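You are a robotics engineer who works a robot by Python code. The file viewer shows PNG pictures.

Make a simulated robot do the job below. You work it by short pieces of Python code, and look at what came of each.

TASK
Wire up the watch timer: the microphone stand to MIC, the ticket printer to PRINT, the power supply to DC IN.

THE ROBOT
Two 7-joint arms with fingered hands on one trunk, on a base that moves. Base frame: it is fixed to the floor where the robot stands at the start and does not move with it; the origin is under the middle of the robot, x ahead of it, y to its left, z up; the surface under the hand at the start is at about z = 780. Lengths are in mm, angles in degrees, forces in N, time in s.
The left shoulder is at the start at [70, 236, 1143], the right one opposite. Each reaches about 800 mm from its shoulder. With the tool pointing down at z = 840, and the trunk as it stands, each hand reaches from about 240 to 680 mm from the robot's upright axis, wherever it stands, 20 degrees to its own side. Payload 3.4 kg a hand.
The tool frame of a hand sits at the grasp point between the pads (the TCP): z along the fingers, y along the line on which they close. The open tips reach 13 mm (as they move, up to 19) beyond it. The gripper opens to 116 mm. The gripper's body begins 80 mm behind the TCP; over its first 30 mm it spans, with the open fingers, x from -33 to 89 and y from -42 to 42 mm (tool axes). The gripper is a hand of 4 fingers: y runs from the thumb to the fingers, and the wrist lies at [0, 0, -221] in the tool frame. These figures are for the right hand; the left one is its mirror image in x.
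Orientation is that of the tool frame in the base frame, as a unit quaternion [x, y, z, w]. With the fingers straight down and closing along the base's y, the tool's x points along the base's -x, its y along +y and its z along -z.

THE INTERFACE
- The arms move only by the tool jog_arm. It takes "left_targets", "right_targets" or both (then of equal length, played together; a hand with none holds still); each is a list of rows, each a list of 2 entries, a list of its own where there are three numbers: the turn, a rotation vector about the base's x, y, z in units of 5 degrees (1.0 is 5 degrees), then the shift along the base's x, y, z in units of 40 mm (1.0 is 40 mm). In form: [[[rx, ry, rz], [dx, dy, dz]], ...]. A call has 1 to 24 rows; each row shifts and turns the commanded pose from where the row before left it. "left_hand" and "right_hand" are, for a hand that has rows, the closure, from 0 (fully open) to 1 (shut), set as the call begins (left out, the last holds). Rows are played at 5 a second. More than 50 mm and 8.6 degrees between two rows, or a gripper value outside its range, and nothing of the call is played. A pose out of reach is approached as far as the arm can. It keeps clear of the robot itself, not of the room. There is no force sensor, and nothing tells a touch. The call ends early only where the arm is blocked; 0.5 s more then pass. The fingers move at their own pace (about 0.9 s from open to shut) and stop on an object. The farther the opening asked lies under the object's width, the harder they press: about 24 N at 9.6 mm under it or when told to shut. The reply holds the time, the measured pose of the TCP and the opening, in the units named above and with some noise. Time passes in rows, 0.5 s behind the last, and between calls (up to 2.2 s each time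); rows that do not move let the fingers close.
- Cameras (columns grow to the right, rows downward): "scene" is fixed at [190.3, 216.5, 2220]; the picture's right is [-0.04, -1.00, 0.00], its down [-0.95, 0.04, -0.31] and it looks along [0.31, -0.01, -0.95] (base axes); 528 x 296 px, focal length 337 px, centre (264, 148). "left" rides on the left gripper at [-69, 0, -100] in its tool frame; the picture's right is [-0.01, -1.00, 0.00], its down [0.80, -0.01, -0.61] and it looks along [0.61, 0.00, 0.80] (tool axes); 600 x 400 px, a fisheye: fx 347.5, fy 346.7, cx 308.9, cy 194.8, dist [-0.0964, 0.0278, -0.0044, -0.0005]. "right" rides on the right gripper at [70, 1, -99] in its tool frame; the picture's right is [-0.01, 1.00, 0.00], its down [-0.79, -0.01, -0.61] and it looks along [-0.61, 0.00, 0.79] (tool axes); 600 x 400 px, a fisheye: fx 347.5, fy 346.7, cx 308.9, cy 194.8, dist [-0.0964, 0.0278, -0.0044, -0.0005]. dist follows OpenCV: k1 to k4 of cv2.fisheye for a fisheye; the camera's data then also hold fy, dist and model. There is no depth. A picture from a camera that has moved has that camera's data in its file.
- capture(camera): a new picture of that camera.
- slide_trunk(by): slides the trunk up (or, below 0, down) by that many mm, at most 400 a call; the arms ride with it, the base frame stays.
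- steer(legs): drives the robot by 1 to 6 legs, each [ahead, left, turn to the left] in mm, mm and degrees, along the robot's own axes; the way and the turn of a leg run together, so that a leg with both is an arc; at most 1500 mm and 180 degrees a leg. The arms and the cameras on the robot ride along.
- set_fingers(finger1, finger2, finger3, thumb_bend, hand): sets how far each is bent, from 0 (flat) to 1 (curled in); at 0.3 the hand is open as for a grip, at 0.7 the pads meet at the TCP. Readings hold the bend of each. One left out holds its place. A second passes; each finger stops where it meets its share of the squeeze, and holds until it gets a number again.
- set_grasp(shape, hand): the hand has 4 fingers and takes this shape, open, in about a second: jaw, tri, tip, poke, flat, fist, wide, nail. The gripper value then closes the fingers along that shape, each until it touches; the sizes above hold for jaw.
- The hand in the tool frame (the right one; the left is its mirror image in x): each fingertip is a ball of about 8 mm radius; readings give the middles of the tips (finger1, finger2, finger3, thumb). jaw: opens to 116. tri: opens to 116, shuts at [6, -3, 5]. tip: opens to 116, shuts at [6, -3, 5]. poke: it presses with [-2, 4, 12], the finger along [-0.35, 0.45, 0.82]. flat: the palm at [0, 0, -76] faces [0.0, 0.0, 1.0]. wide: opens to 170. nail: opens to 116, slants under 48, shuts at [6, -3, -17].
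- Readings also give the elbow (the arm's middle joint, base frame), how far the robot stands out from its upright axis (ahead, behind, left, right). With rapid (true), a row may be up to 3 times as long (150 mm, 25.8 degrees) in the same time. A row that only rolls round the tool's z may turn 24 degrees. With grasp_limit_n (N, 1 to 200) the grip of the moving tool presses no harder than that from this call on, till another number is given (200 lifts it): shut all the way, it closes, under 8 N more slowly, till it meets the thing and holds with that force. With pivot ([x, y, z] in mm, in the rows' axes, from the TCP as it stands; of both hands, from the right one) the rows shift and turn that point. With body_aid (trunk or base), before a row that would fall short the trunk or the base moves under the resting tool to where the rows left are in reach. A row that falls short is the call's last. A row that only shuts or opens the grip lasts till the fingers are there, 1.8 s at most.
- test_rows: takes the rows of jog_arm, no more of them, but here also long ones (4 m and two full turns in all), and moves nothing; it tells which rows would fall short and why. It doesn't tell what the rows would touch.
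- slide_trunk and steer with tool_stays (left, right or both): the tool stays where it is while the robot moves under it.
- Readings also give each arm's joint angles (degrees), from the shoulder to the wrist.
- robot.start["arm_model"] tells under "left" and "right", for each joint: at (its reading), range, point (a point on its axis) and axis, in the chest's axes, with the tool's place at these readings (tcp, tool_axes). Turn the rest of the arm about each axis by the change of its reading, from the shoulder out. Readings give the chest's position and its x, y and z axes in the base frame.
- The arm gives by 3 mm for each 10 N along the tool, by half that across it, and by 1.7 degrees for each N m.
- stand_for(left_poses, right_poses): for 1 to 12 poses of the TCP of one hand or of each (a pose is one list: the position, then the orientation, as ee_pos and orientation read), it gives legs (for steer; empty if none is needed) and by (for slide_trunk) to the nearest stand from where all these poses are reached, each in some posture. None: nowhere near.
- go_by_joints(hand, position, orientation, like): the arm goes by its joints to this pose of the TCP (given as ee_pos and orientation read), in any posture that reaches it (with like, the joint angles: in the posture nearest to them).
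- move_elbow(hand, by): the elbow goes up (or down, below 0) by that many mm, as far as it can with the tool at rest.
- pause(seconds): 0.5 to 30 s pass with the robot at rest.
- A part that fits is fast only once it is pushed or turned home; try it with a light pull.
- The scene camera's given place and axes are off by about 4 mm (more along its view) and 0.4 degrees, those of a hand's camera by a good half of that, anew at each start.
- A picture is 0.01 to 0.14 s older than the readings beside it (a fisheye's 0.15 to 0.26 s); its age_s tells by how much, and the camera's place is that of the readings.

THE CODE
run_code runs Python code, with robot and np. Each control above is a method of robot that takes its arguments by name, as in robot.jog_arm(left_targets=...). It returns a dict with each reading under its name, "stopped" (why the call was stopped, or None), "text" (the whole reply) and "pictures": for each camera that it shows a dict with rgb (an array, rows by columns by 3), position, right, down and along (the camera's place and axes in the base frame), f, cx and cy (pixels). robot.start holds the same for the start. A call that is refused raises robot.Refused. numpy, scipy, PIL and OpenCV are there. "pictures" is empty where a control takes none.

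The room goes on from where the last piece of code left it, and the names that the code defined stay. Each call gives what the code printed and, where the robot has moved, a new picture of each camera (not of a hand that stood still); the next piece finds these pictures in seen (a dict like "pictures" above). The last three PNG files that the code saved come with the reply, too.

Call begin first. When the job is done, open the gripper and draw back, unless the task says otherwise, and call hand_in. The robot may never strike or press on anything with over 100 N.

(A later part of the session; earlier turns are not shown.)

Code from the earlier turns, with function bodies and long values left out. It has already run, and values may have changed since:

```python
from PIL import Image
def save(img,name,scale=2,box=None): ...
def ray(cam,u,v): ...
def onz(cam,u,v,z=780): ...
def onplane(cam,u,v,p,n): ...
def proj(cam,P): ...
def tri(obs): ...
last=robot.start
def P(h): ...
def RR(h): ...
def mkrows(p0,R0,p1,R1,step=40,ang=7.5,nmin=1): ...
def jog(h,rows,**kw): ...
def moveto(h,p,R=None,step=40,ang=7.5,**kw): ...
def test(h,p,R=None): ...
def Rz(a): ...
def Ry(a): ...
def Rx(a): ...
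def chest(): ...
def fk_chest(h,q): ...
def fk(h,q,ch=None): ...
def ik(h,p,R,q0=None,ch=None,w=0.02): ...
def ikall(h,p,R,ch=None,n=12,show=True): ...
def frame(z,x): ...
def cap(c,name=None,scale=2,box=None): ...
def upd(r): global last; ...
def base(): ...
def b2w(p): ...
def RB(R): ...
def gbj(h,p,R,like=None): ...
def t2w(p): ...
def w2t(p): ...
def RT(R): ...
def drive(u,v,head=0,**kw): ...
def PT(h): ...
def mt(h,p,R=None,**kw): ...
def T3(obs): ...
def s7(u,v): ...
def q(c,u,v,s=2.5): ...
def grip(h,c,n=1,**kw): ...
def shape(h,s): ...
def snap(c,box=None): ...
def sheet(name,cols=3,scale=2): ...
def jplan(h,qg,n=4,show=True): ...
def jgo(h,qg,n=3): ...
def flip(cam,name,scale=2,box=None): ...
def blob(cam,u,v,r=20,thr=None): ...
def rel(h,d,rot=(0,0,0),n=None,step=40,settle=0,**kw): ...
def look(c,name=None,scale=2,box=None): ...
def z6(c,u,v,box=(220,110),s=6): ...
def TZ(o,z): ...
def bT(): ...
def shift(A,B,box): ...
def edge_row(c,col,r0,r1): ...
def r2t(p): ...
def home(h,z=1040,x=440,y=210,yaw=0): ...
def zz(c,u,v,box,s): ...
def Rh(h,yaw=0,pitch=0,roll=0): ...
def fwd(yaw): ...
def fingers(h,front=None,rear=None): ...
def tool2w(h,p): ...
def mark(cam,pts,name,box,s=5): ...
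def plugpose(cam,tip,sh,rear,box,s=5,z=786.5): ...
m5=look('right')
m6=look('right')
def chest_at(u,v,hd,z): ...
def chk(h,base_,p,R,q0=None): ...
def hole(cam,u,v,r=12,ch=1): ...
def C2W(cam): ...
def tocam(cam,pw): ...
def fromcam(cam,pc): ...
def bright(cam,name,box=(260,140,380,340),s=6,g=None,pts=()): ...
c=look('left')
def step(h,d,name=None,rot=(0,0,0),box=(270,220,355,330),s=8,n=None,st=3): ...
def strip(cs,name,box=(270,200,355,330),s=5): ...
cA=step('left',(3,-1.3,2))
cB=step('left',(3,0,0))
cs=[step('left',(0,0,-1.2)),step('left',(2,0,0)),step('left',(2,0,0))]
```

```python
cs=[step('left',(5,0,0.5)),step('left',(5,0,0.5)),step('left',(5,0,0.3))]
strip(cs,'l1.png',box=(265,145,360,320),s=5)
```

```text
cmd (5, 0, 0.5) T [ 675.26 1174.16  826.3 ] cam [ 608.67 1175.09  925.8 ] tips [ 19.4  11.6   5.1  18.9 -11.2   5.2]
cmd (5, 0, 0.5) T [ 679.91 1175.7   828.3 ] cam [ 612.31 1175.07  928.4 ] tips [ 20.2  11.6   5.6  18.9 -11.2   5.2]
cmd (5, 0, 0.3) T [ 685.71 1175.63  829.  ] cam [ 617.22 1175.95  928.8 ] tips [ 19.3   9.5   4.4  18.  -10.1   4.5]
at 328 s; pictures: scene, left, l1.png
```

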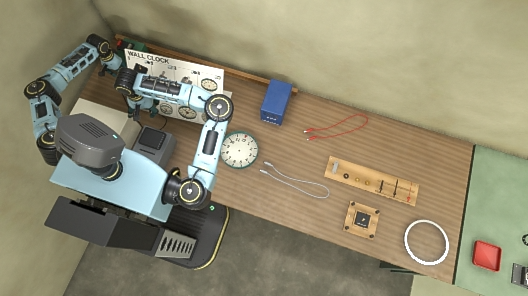

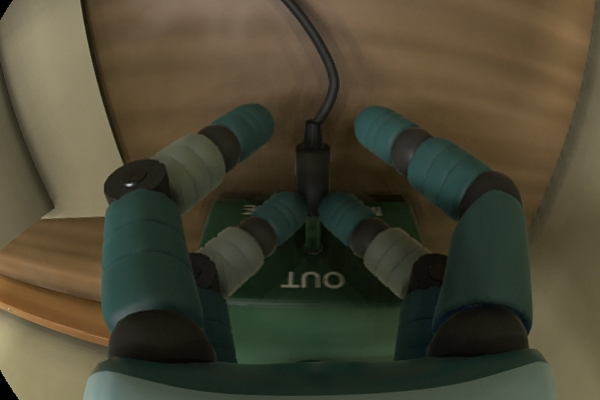

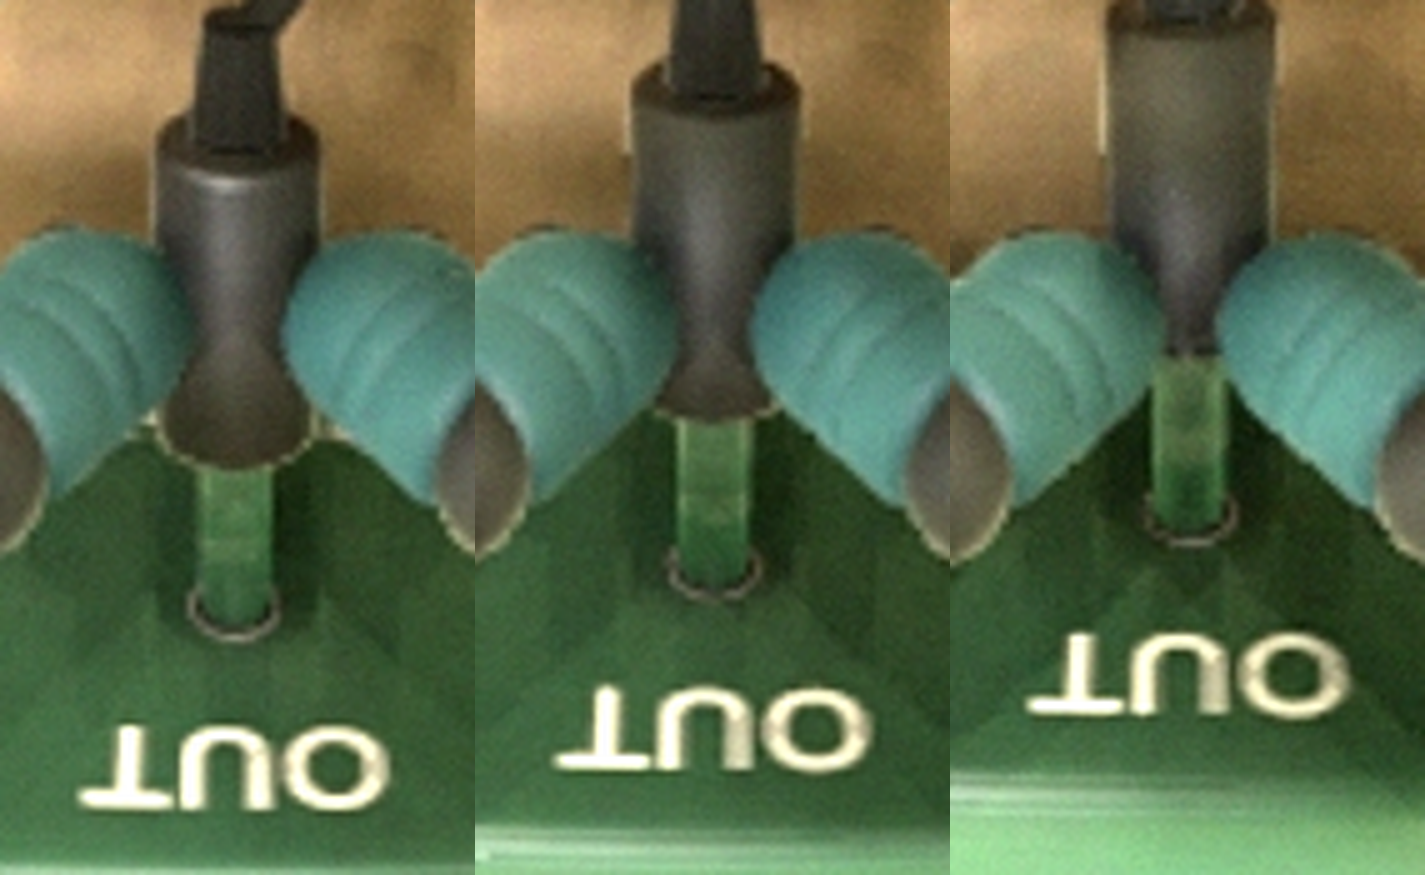

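```python
c0=cs[-1]
fingers('left',front=0.62)
d1=look('left')
d2=step('left',(-14,0,0),st=5)
d3=step('left',(-6,0,14),st=5)
strip([c0,d1,d2,d3],'l1.png',box=(270,100,360,310),s=4)
```

```text
left tips [[-19.3, 21.8, 5.2], [19.3, 19.8, 3.4], [19.5, -20.3, 3.9], [-18.2, -20.0, 5.1]] bend [0.6, 0.62, 0.62, 0.61] gap 28.1
cmd (-14, 0, 0) T [ 672.11 1173.72  827.4 ] cam [ 605.21 1174.64  926.1 ] tips [ 19.3  19.8   3.4  18.7 -19.6   4.8]
cmd (-6, 0, 14) T [ 666.68 1176.81  841.3 ] cam [ 598.95 1175.39  941.1 ] tips [ 19.3  19.8   3.4  18.7 -19.6   4.8]
at 333 s; pictures: scene, left, l1.png
```

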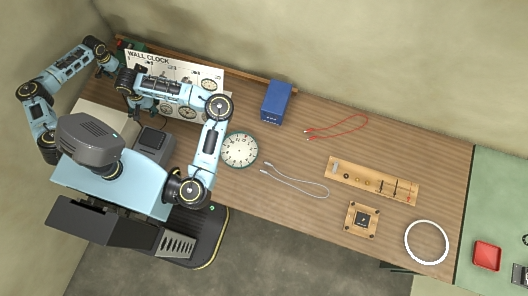

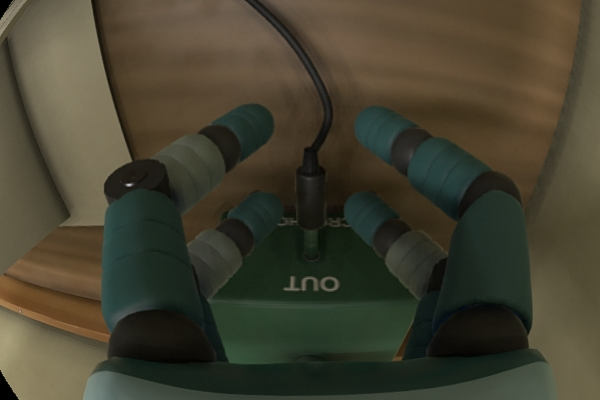

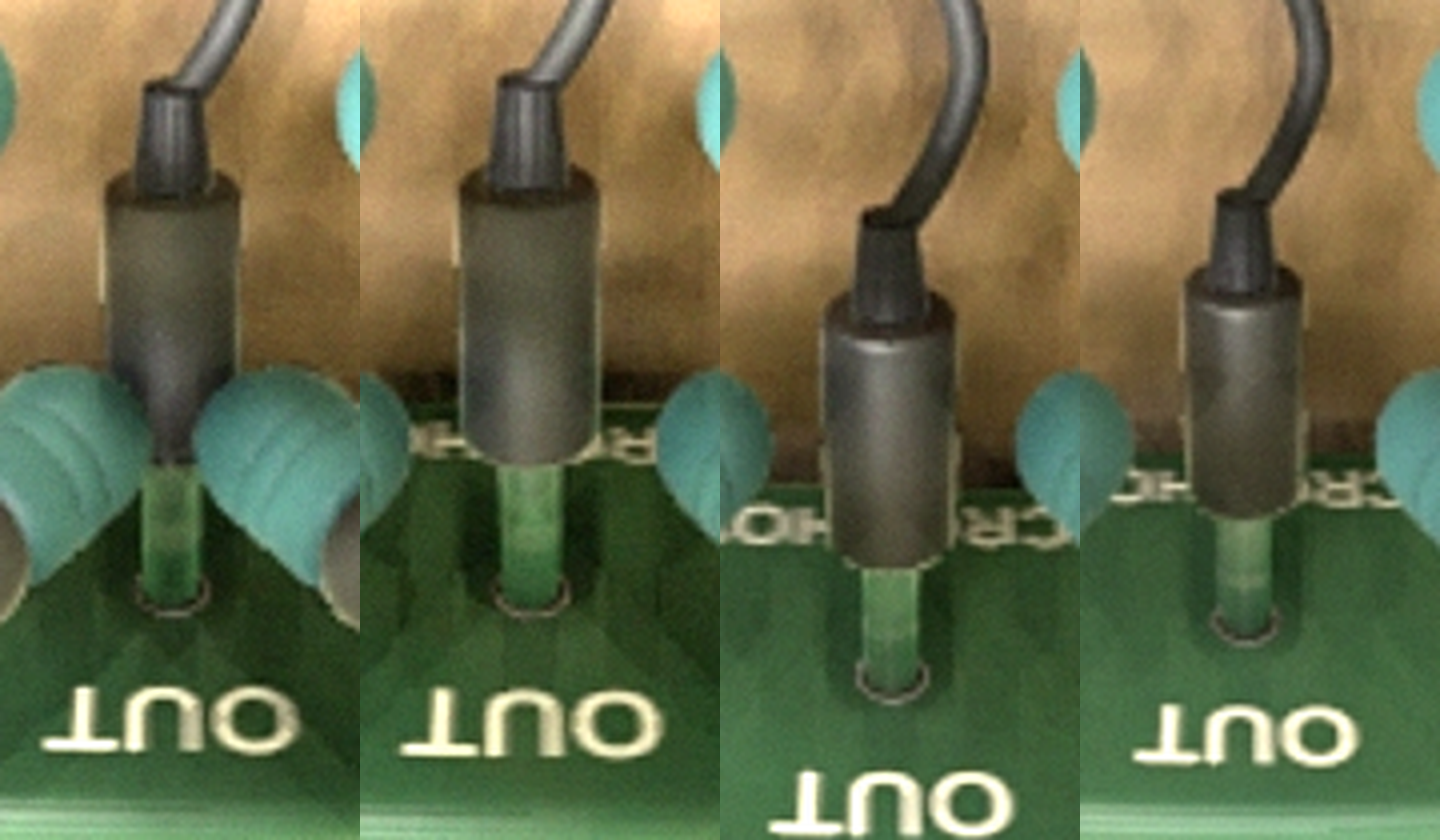

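```python
d4=step('left',(22,0,22),st=8)
d5=step('left',(-45,0,-20),st=10)
strip([d1,d2,d4,d5],'l1.png',box=(280,80,345,320),s=5)
```

```text
cmd (22, 0, 22) T [ 686.33 1175.12  862.8 ] cam [ 621.61 1173.65  963.1 ] tips [ 19.3  19.8   3.4  18.7 -19.6   4.8]
cmd (-45, 0, -20) T [ 643.72 1173.95  842.5 ] cam [ 575.47 1173.62  944.  ] tips [ 19.3  19.8   3.4  18.7 -19.6   4.8]
at 337 s; pictures: scene, left, l1.png
```

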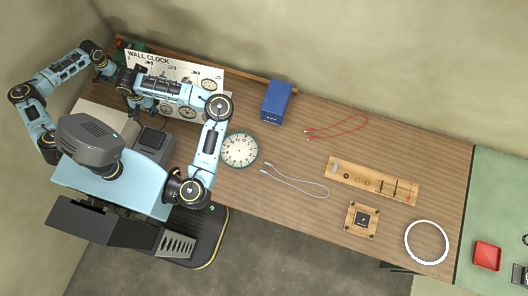

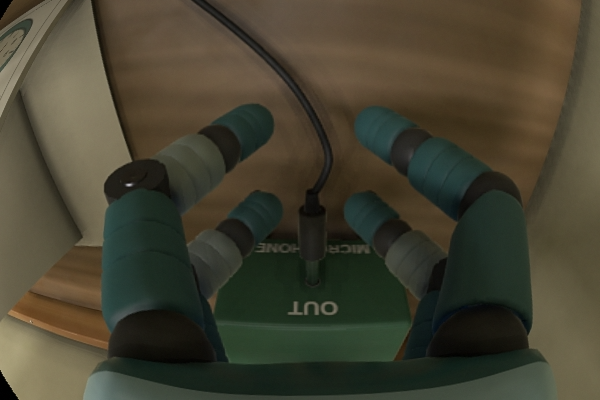

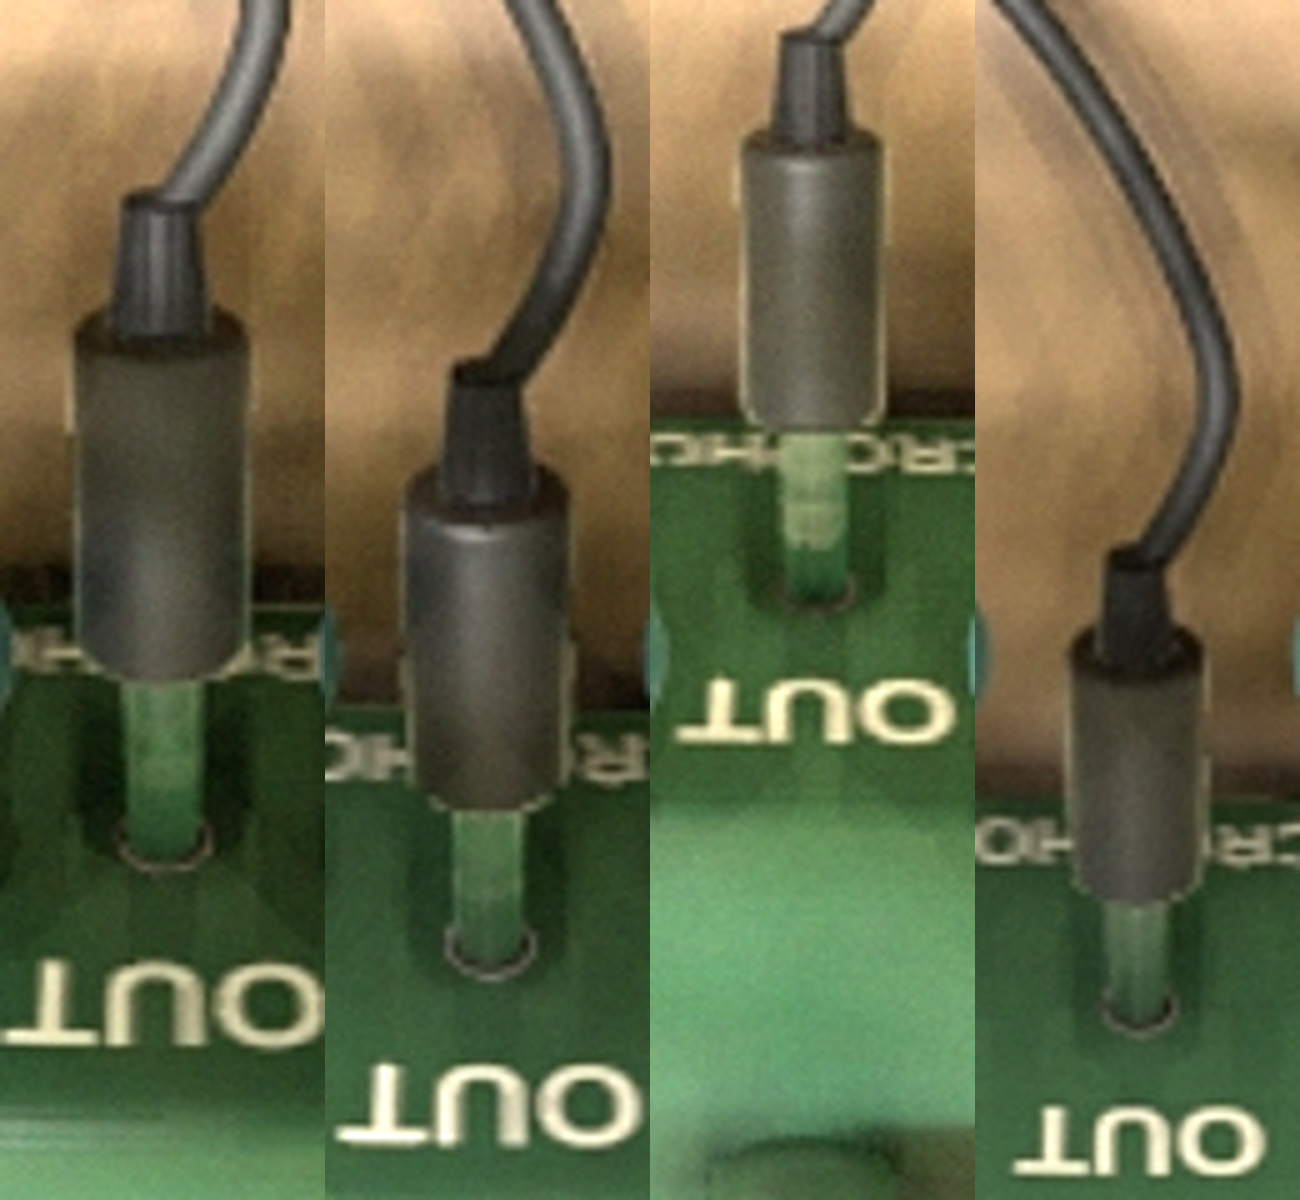

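```python
def S(cams,pts,box,s):
    w=(box[2]-box[0])*s
    return [zz(c,p[0]-i*w,p[1],box,s) for i,(c,p) in enumerate(zip(cams,pts)) if p is not None]
cams=[d1,d2,d4,d5];box=(280,80,345,320)
for nm,pts in dict(hole=[(165,842),(491,945),(815,593),(1138,1008)],shtop=[(165,683),(488,812),(814,432),(1138,905)],rear=[(161,335),(487,497),(812,146),(1136,654)],relief=[(159,203),(485,373),(811,38),(1135,558)]).items():
    print(nm,T3(S(cams,pts,box,5)))
```

```text
hole (array([ 734.93, 1177.01,  817.01]), [0.7, 1.2, 0.8, 1.2])
shtop (array([ 711.55, 1176.51,  821.59]), [0.8, 0.9, 0.8, 1.0])
rear (array([ 684.95, 1175.95,  812.28]), [1.0, 0.8, 1.0, 0.8])
relief (array([ 674.43, 1175.68,  810.61]), [1.0, 0.8, 1.1, 0.8])
at 337 s; pictures: none, as the robot has not moved
```

```python
rr=cap('right'); print(last['right_fingertips'])
strip([m5,m6,rr],'r1.png',box=(265,140,360,290),s=5)
mt('left',[660,1175,819],Rh('left'),step=8)
mt('left',[676,1175,818.5],Rh('left'),step=4)
e1=look('left'); print(w2t(e1['position']))
bright(e1,'l1.png',box=(240,130,390,320),s=6);
```

```text
[[18.5, 73.3, 1.3], [-18.6, 14.2, 5.8], [-19.2, -9.9, 5.2], [19.3, -8.1, 4.5]]
left T [ 659.88 1175.    819.1 ] err [-0.12  0.    0.1 ] ang 0.26 j [62.1, 58.8, -76.6, 74.7, 78.8, -76.2, -74.5] elbowT [ 368.42 1221.96 1124.5 ]
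left T [ 676.32 1176.16  818.4 ] err [ 0.32  1.16 -0.1 ] ang 0.19 j [62.9, 55.5, -76.3, 69.5, 78.5, -76.3, -76.5] elbowT [ 380.74 1211.63 1119.1 ]
[ 608.34 1175.4   918.2 ]
at 340 s; pictures: scene, left, r1.png, l1.png
```

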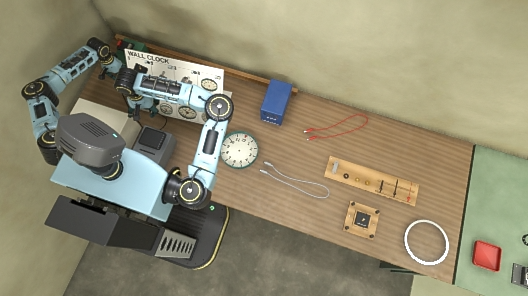

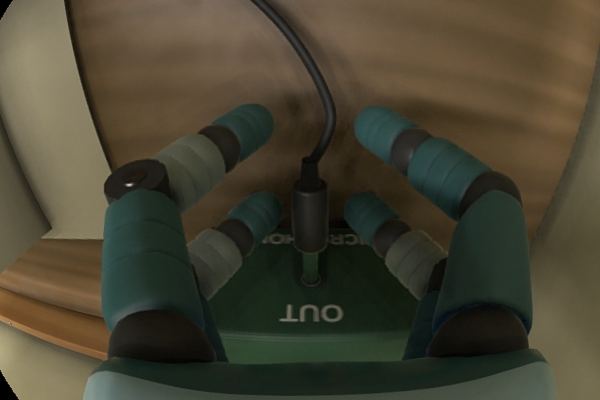

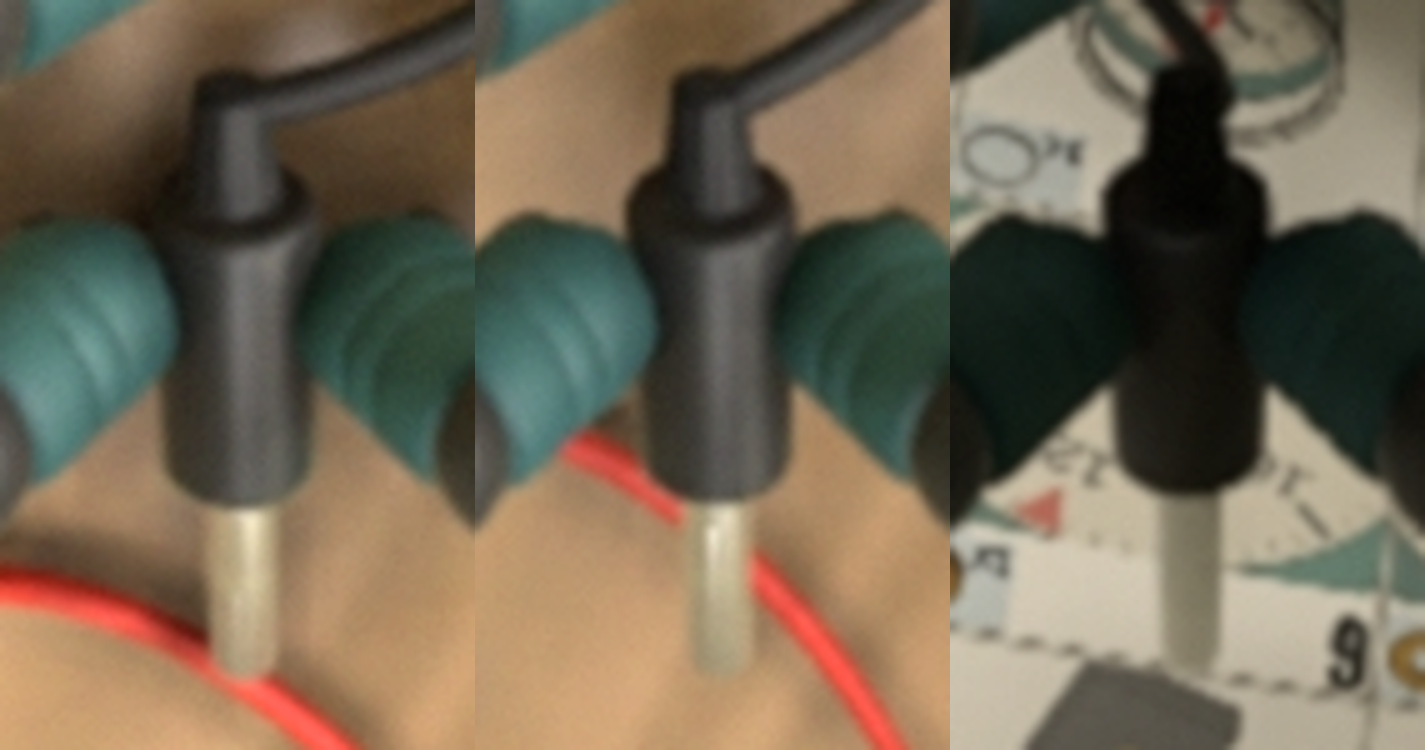

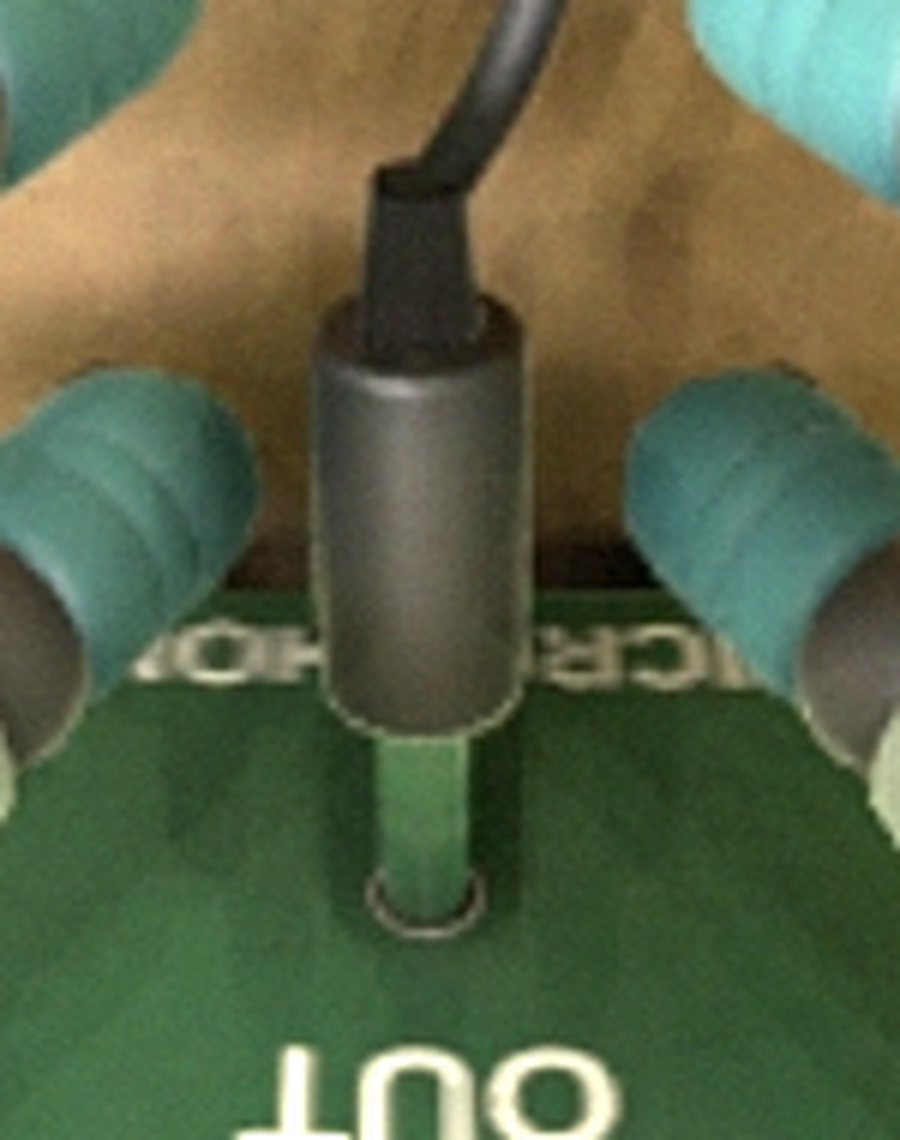

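```python
e2=step('left',(0,-1.5,0))
fingers('left',front=0.75); e3=look('left')
e4=step('left',(0,0,3.5))
e5=step('left',(3,0,0))
strip([e2,e3,e4,e5],'l1.png',box=(270,140,360,310),s=4)
```

```text
cmd (0, -1.5, 0) T [ 676.17 1174.29  820.  ] cam [ 607.84 1173.61  918.3 ] tips [ 19.3  19.8   3.4  18.7 -19.6   4.8]
left tips [[-19.3, 21.8, 5.2], [19.7, 12.9, 2.3], [19.1, -11.7, 2.4], [-18.2, -20.0, 5.1]] bend [0.6, 0.67, 0.68, 0.61] gap 28.1
cmd (0, 0, 3.5) T [ 674.97 1172.66  821.2 ] cam [ 608.56 1173.13  922.3 ] tips [ 19.7  12.9   2.3  19.1 -11.7   2.4]
cmd (3, 0, 0) T [ 677.49 1173.61  821.2 ] cam [ 610.66 1173.49  921.7 ] tips [ 19.7  12.9   2.3  19.1 -11.7   2.4]
at 345 s; pictures: scene, left, l1.png
```

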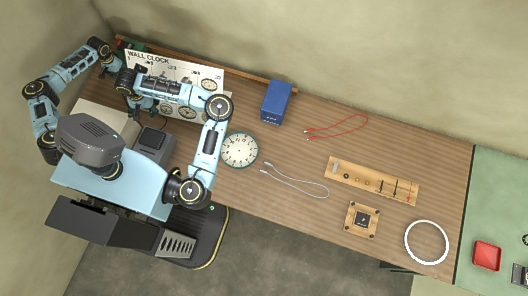

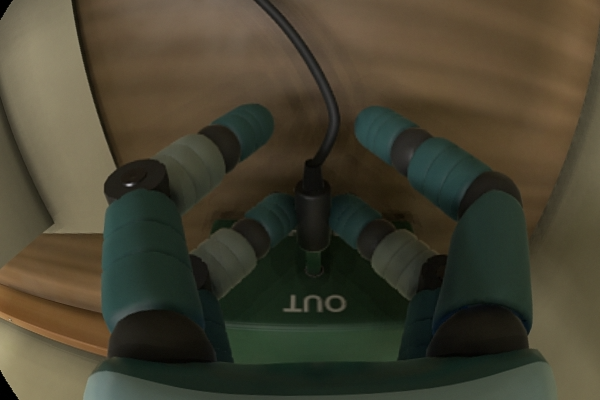

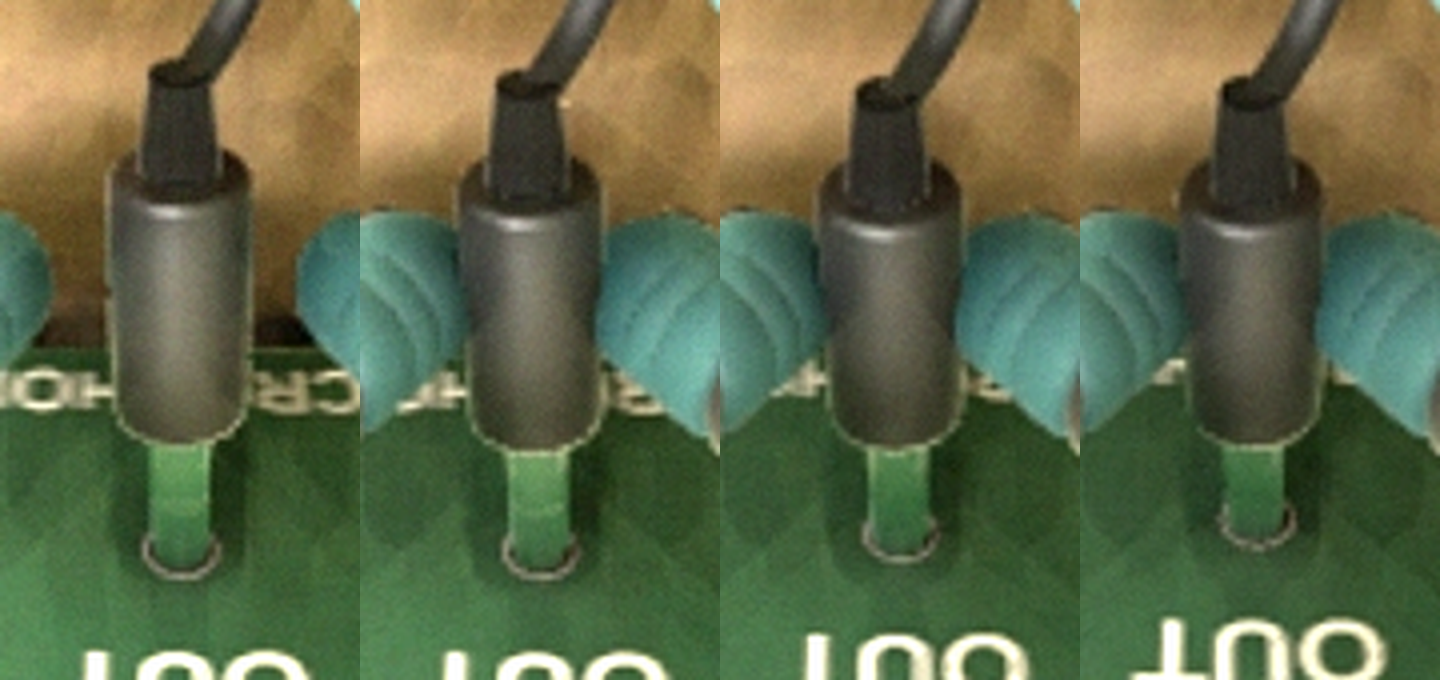

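```python
cs=[step('left',(4,0.7,0)),step('left',(4,0,0)),step('left',(4,0,0))]
strip([e5]+cs,'l1.png',box=(270,140,360,310),s=4)
```

```text
cmd (4, 0.7, 0) T [ 682.32 1174.14  821.8 ] cam [ 614.27 1175.27  921.9 ] tips [ 19.7  12.9   2.3  19.1 -11.7   2.4]
cmd (4, 0, 0) T [ 685.52 1174.71  820.2 ] cam [ 617.55 1173.94  920.8 ] tips [ 19.7  12.9   2.3  19.1 -11.7   2.4]
cmd (4, 0, 0) T [ 687.72 1175.96  820.7 ] cam [ 619.97 1175.17  921.6 ] tips [ 19.7  12.9   2.3  19.1 -11.7   2.4]
at 349 s; pictures: scene, left, l1.png
```

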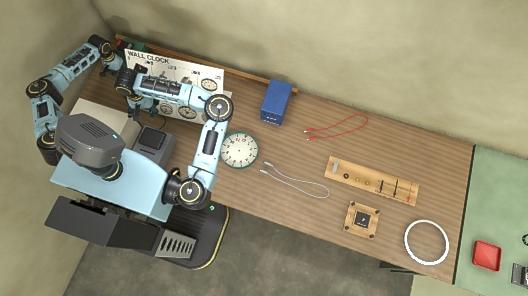

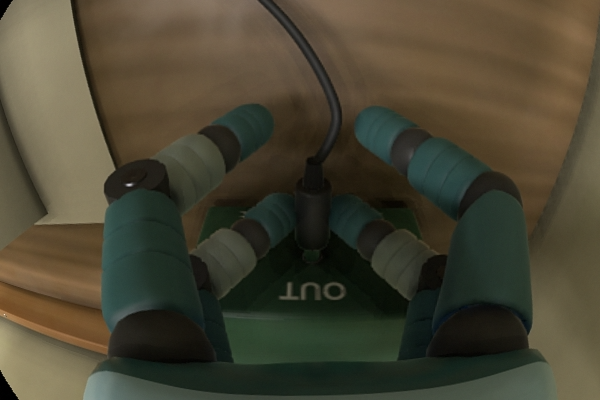

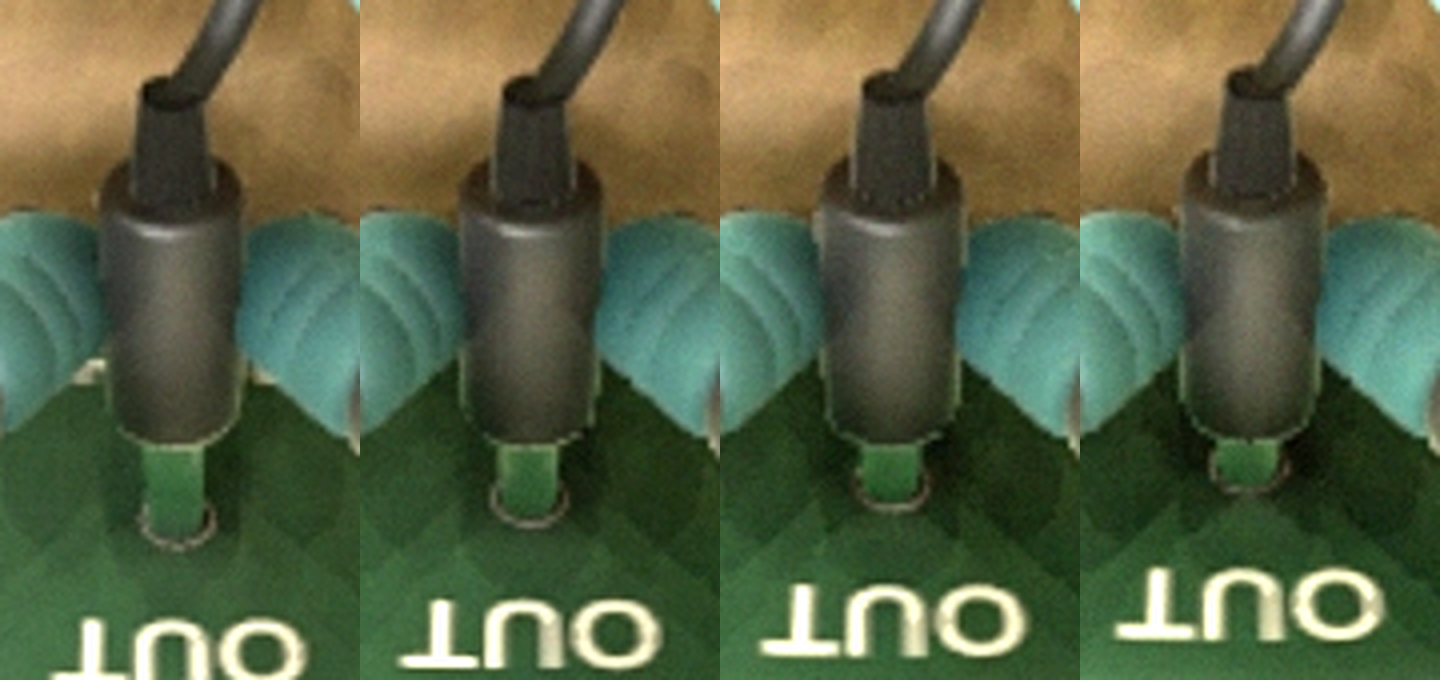

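```python
c0=cs[-1]
cs=[step('left',(4,-0.7,0)),step('left',(4,0,0)),step('left',(4,0,0))]
strip([c0]+cs,'l1.png',box=(270,130,360,300),s=4)
```

```text
cmd (4, -0.7, 0) T [ 691.95 1175.52  820.6 ] cam [ 625.43 1174.56  920.4 ] tips [ 19.2  12.3   3.   19.1 -11.7   2.4]
cmd (4, 0, 0) T [ 694.1  1173.76  820.8 ] cam [ 627.45 1174.03  921.3 ] tips [ 19.2  12.3   3.   19.1 -11.7   2.4]
cmd (4, 0, 0) T [ 699.79 1174.83  820.6 ] cam [ 632.34 1174.37  921.8 ] tips [ 19.4  12.5   3.1  19.1 -11.7   2.4]
at 353 s; pictures: scene, left, l1.png
```

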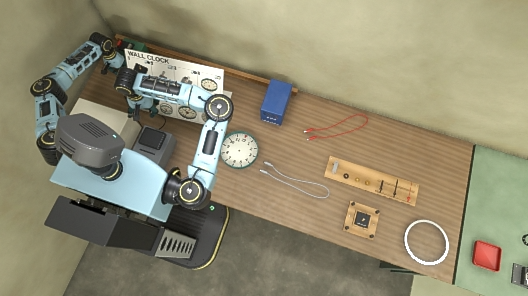

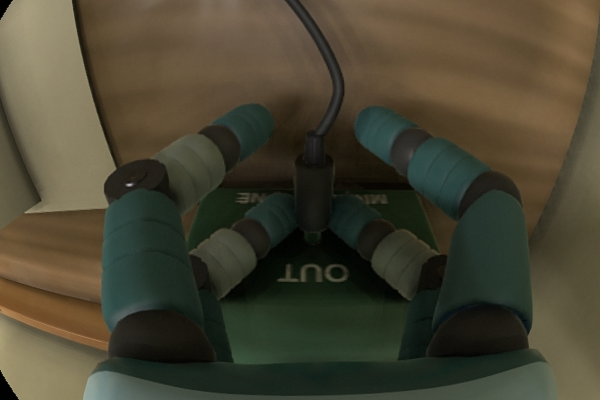

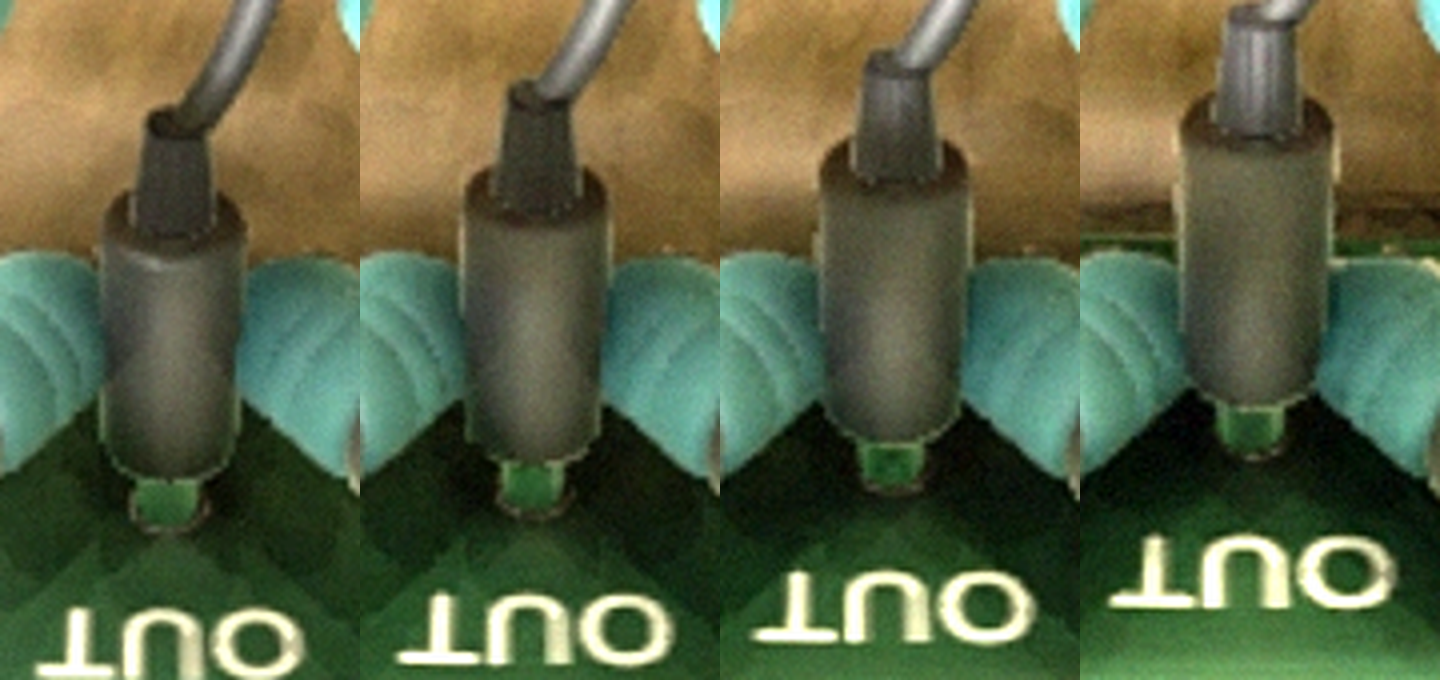

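```python
fingers('left',front=0.62); f1=look('left')
f2=step('left',(-29,0,0.5),st=8)
strip([cs[-1],f1,f2],'l1.png',box=(255,110,375,310),s=4)
```

```text
left tips [[-19.3, 21.8, 5.2], [19.5, 20.6, 5.0], [19.7, -18.8, 3.9], [-18.2, -20.0, 5.1]] bend [0.6, 0.61, 0.63, 0.61] gap 28.1
cmd (-29, 0, 0.5) T [ 673.15 1173.8   822.4 ] cam [ 604.66 1175.83  922.2 ] tips [ 19.1  20.4   3.6  18.7 -19.4   4.6]
at 356 s; pictures: scene, left, l1.png
```

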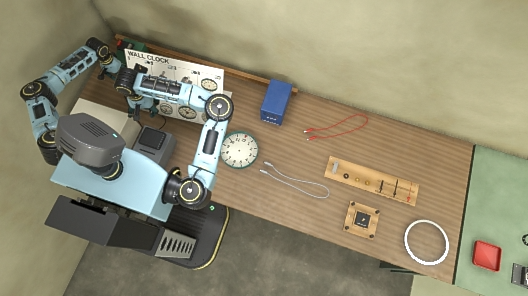

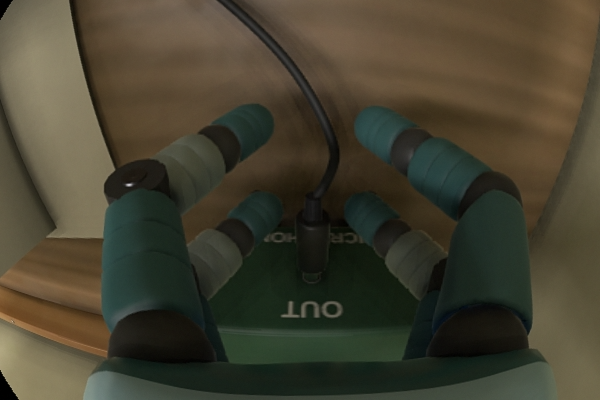

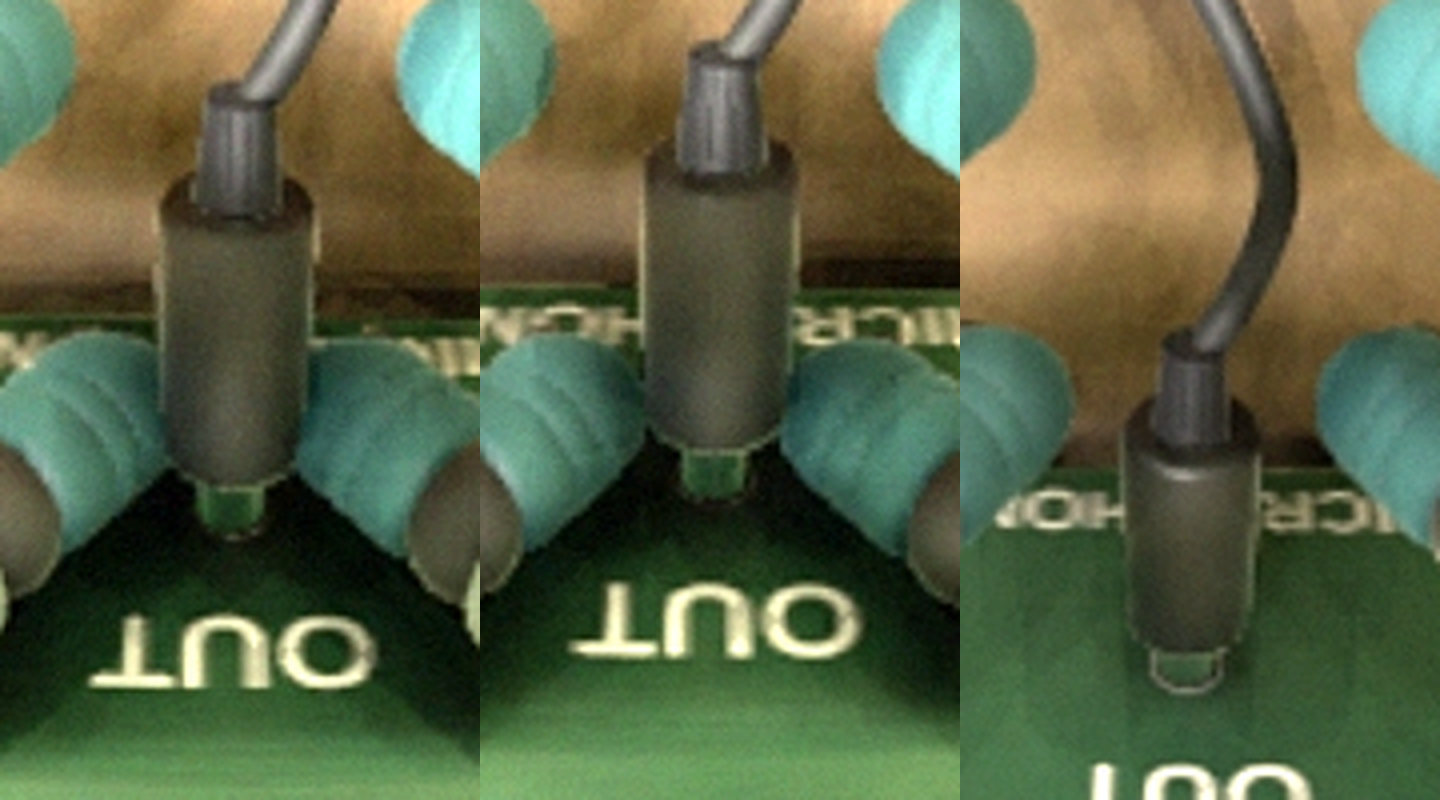

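```python
g0=step('left',(-3,0,-1.5))
fingers('left',front=0.72); upd(robot.pause(seconds=0.5)); g1_=look('left')
cs=[step('left',(3,0,1.2)),step('left',(3,0,0))]
strip([g0,g1_]+cs,'l1.png',box=(270,150,360,320),s=4)
```

```text
cmd (-3, 0, -1.5) T [ 669.94 1173.23  820.1 ] cam [ 602.49 1173.62  920.6 ] tips [ 19.1  20.4   3.6  18.7 -19.4   4.6]
left tips [[-19.3, 21.8, 5.2], [19.1, 9.8, 5.8], [18.7, -9.9, 5.2], [-18.2, -20.0, 5.1]] bend [0.6, 0.69, 0.69, 0.61] gap 28.1
cmd (3, 0, 1.2) T [ 670.   1174.21  820.3 ] cam [ 602.12 1175.19  921.6 ] tips [19.1  9.8  5.8 18.7 -9.9  5.2]
cmd (3, 0, 0) T [ 673.91 1175.47  821.7 ] cam [ 606.41 1174.56  920.9 ] tips [19.1  9.8  5.8 18.7 -9.9  5.2]
at 362 s; pictures: scene, l1.png
```

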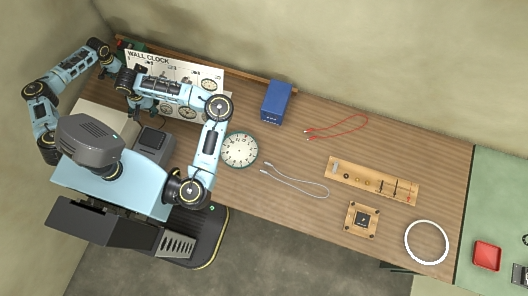

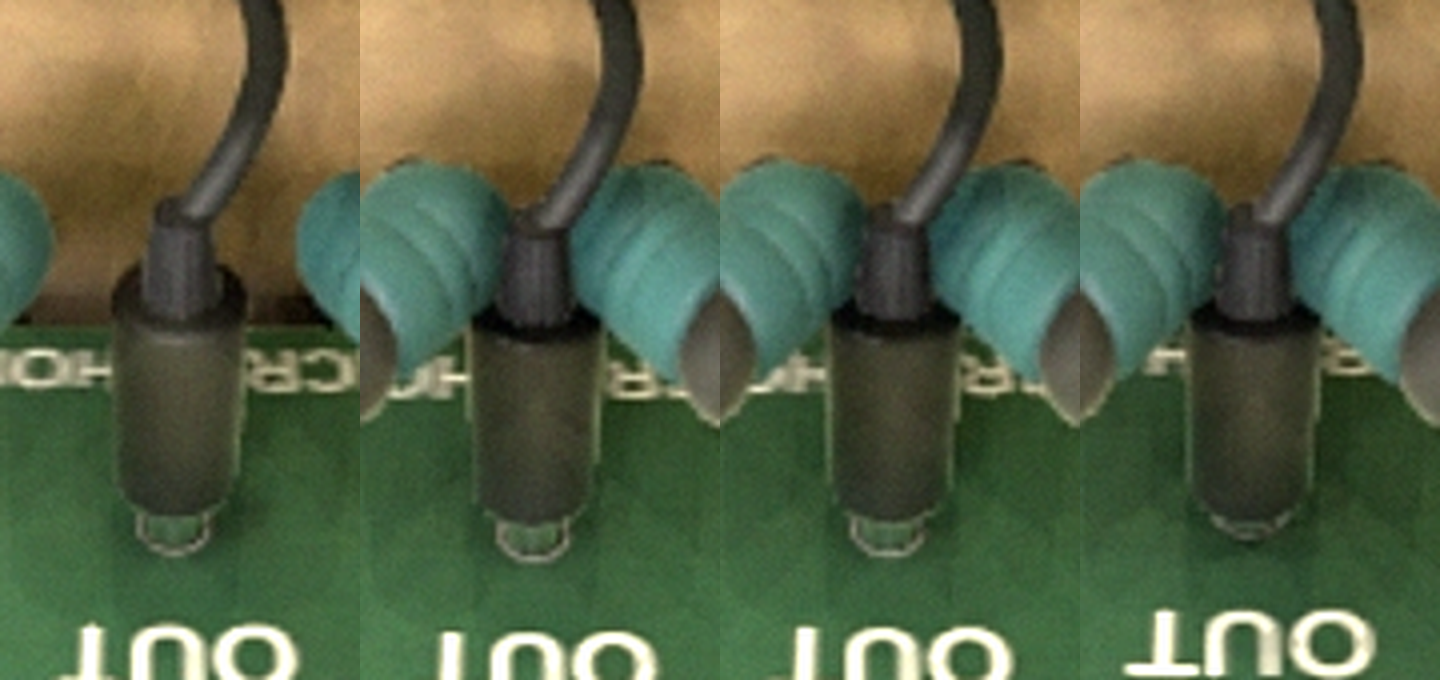

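```python
c0=cs[-1]
cs=[step('left',(3,0,0)),step('left',(3,0,0)),step('left',(3,0,0))]
strip([c0]+cs,'l1.png',box=(270,150,360,320),s=4)
```

```text
cmd (3, 0, 0) T [ 676.83 1175.39  820.7 ] cam [ 609.14 1175.27  920.7 ] tips [19.1  9.8  5.8 18.7 -9.9  5.2]
cmd (3, 0, 0) T [ 679.24 1176.08  819.8 ] cam [ 611.45 1176.24  921.3 ] tips [19.1  9.8  5.8 18.7 -9.9  5.2]
cmd (3, 0, 0) T [ 681.4  1174.87  820.1 ] cam [ 614.58 1176.14  921.3 ] tips [19.1  9.8  5.8 18.7 -9.9  5.2]
at 366 s; pictures: scene, left, l1.png
```

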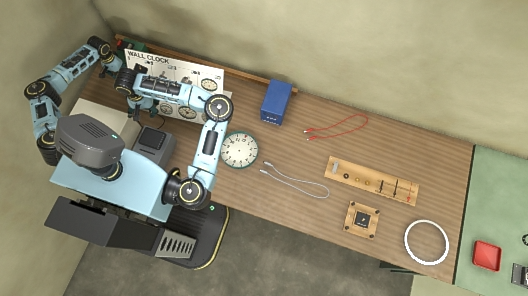

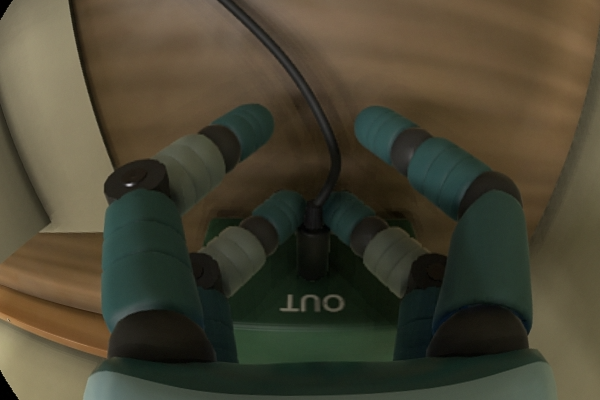

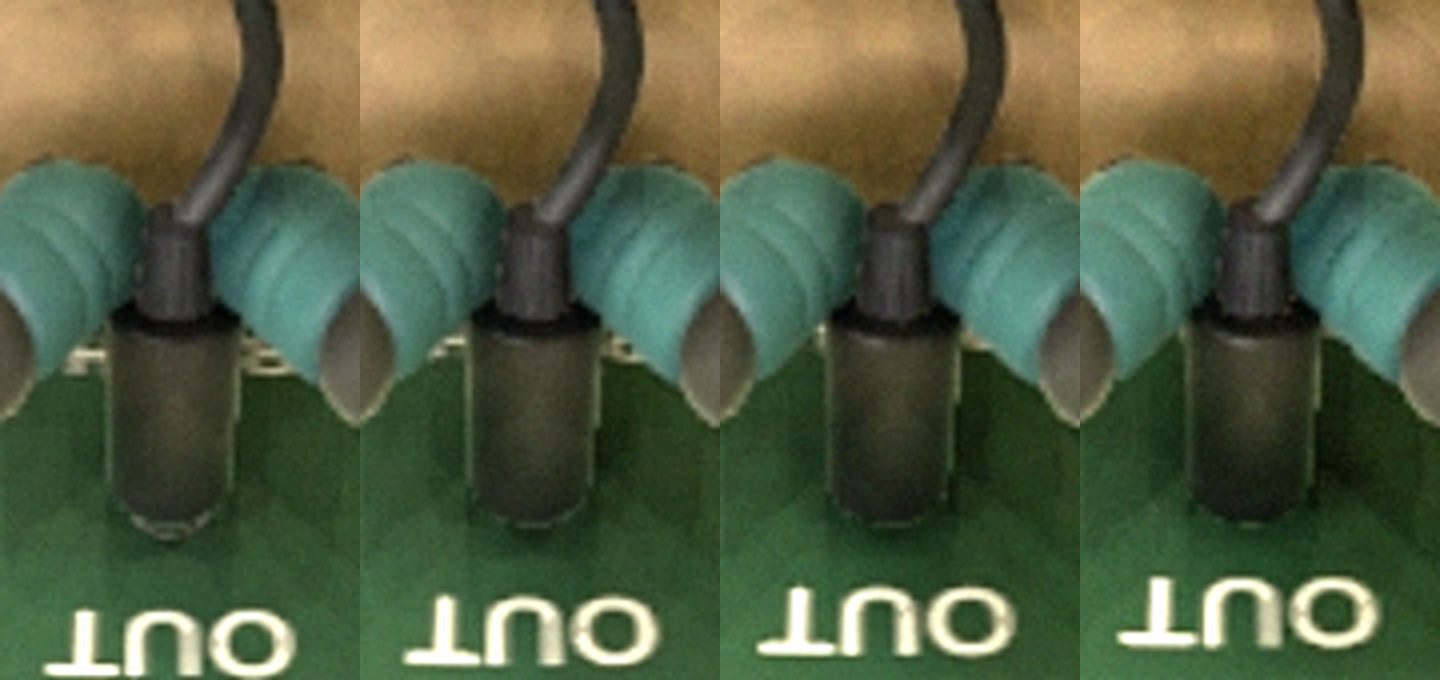

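```python
c0=cs[-1]; cs=[]
for i in range(3):
    c=step('left',(2,0,0)); cs.append(c)
    print('  text',shift(c0,c,(275,290,350,316)),'plug',shift(c0,c,(296,215,332,250)))
strip([c0]+cs,'l1.png',box=(270,150,360,320),s=4)
```

```text
cmd (2, 0, 0) T [ 683.34 1176.24  820.  ] cam [ 616.84 1174.96  920.5 ] tips [19.1  9.8  5.8 18.7 -9.9  5.2]
  text (array([-0.16,  0.44], dtype=float32), 0.969) plug (array([ 0.03, -0.09], dtype=float32), 0.96)
cmd (2, 0, 0) T [ 685.17 1175.64  821.5 ] cam [ 617.79 1174.99  920.6 ] tips [19.1  9.8  5.8 18.7 -9.9  5.2]
  text (array([-0.05,  0.43], dtype=float32), 0.972) plug (array([ 0.09, -0.29], dtype=float32), 0.943)
cmd (2, 0, 0) T [ 684.4  1174.28  819.7 ] cam [ 618.43 1175.56  919.8 ] tips [18.6 11.   5.2 18.7 -9.9  5.2]
  text (array([-0.48, -0.87], dtype=float32), 0.963) plug (array([-0.18, -1.96], dtype=float32), 0.849)
at 369 s; pictures: scene, left, l1.png
```

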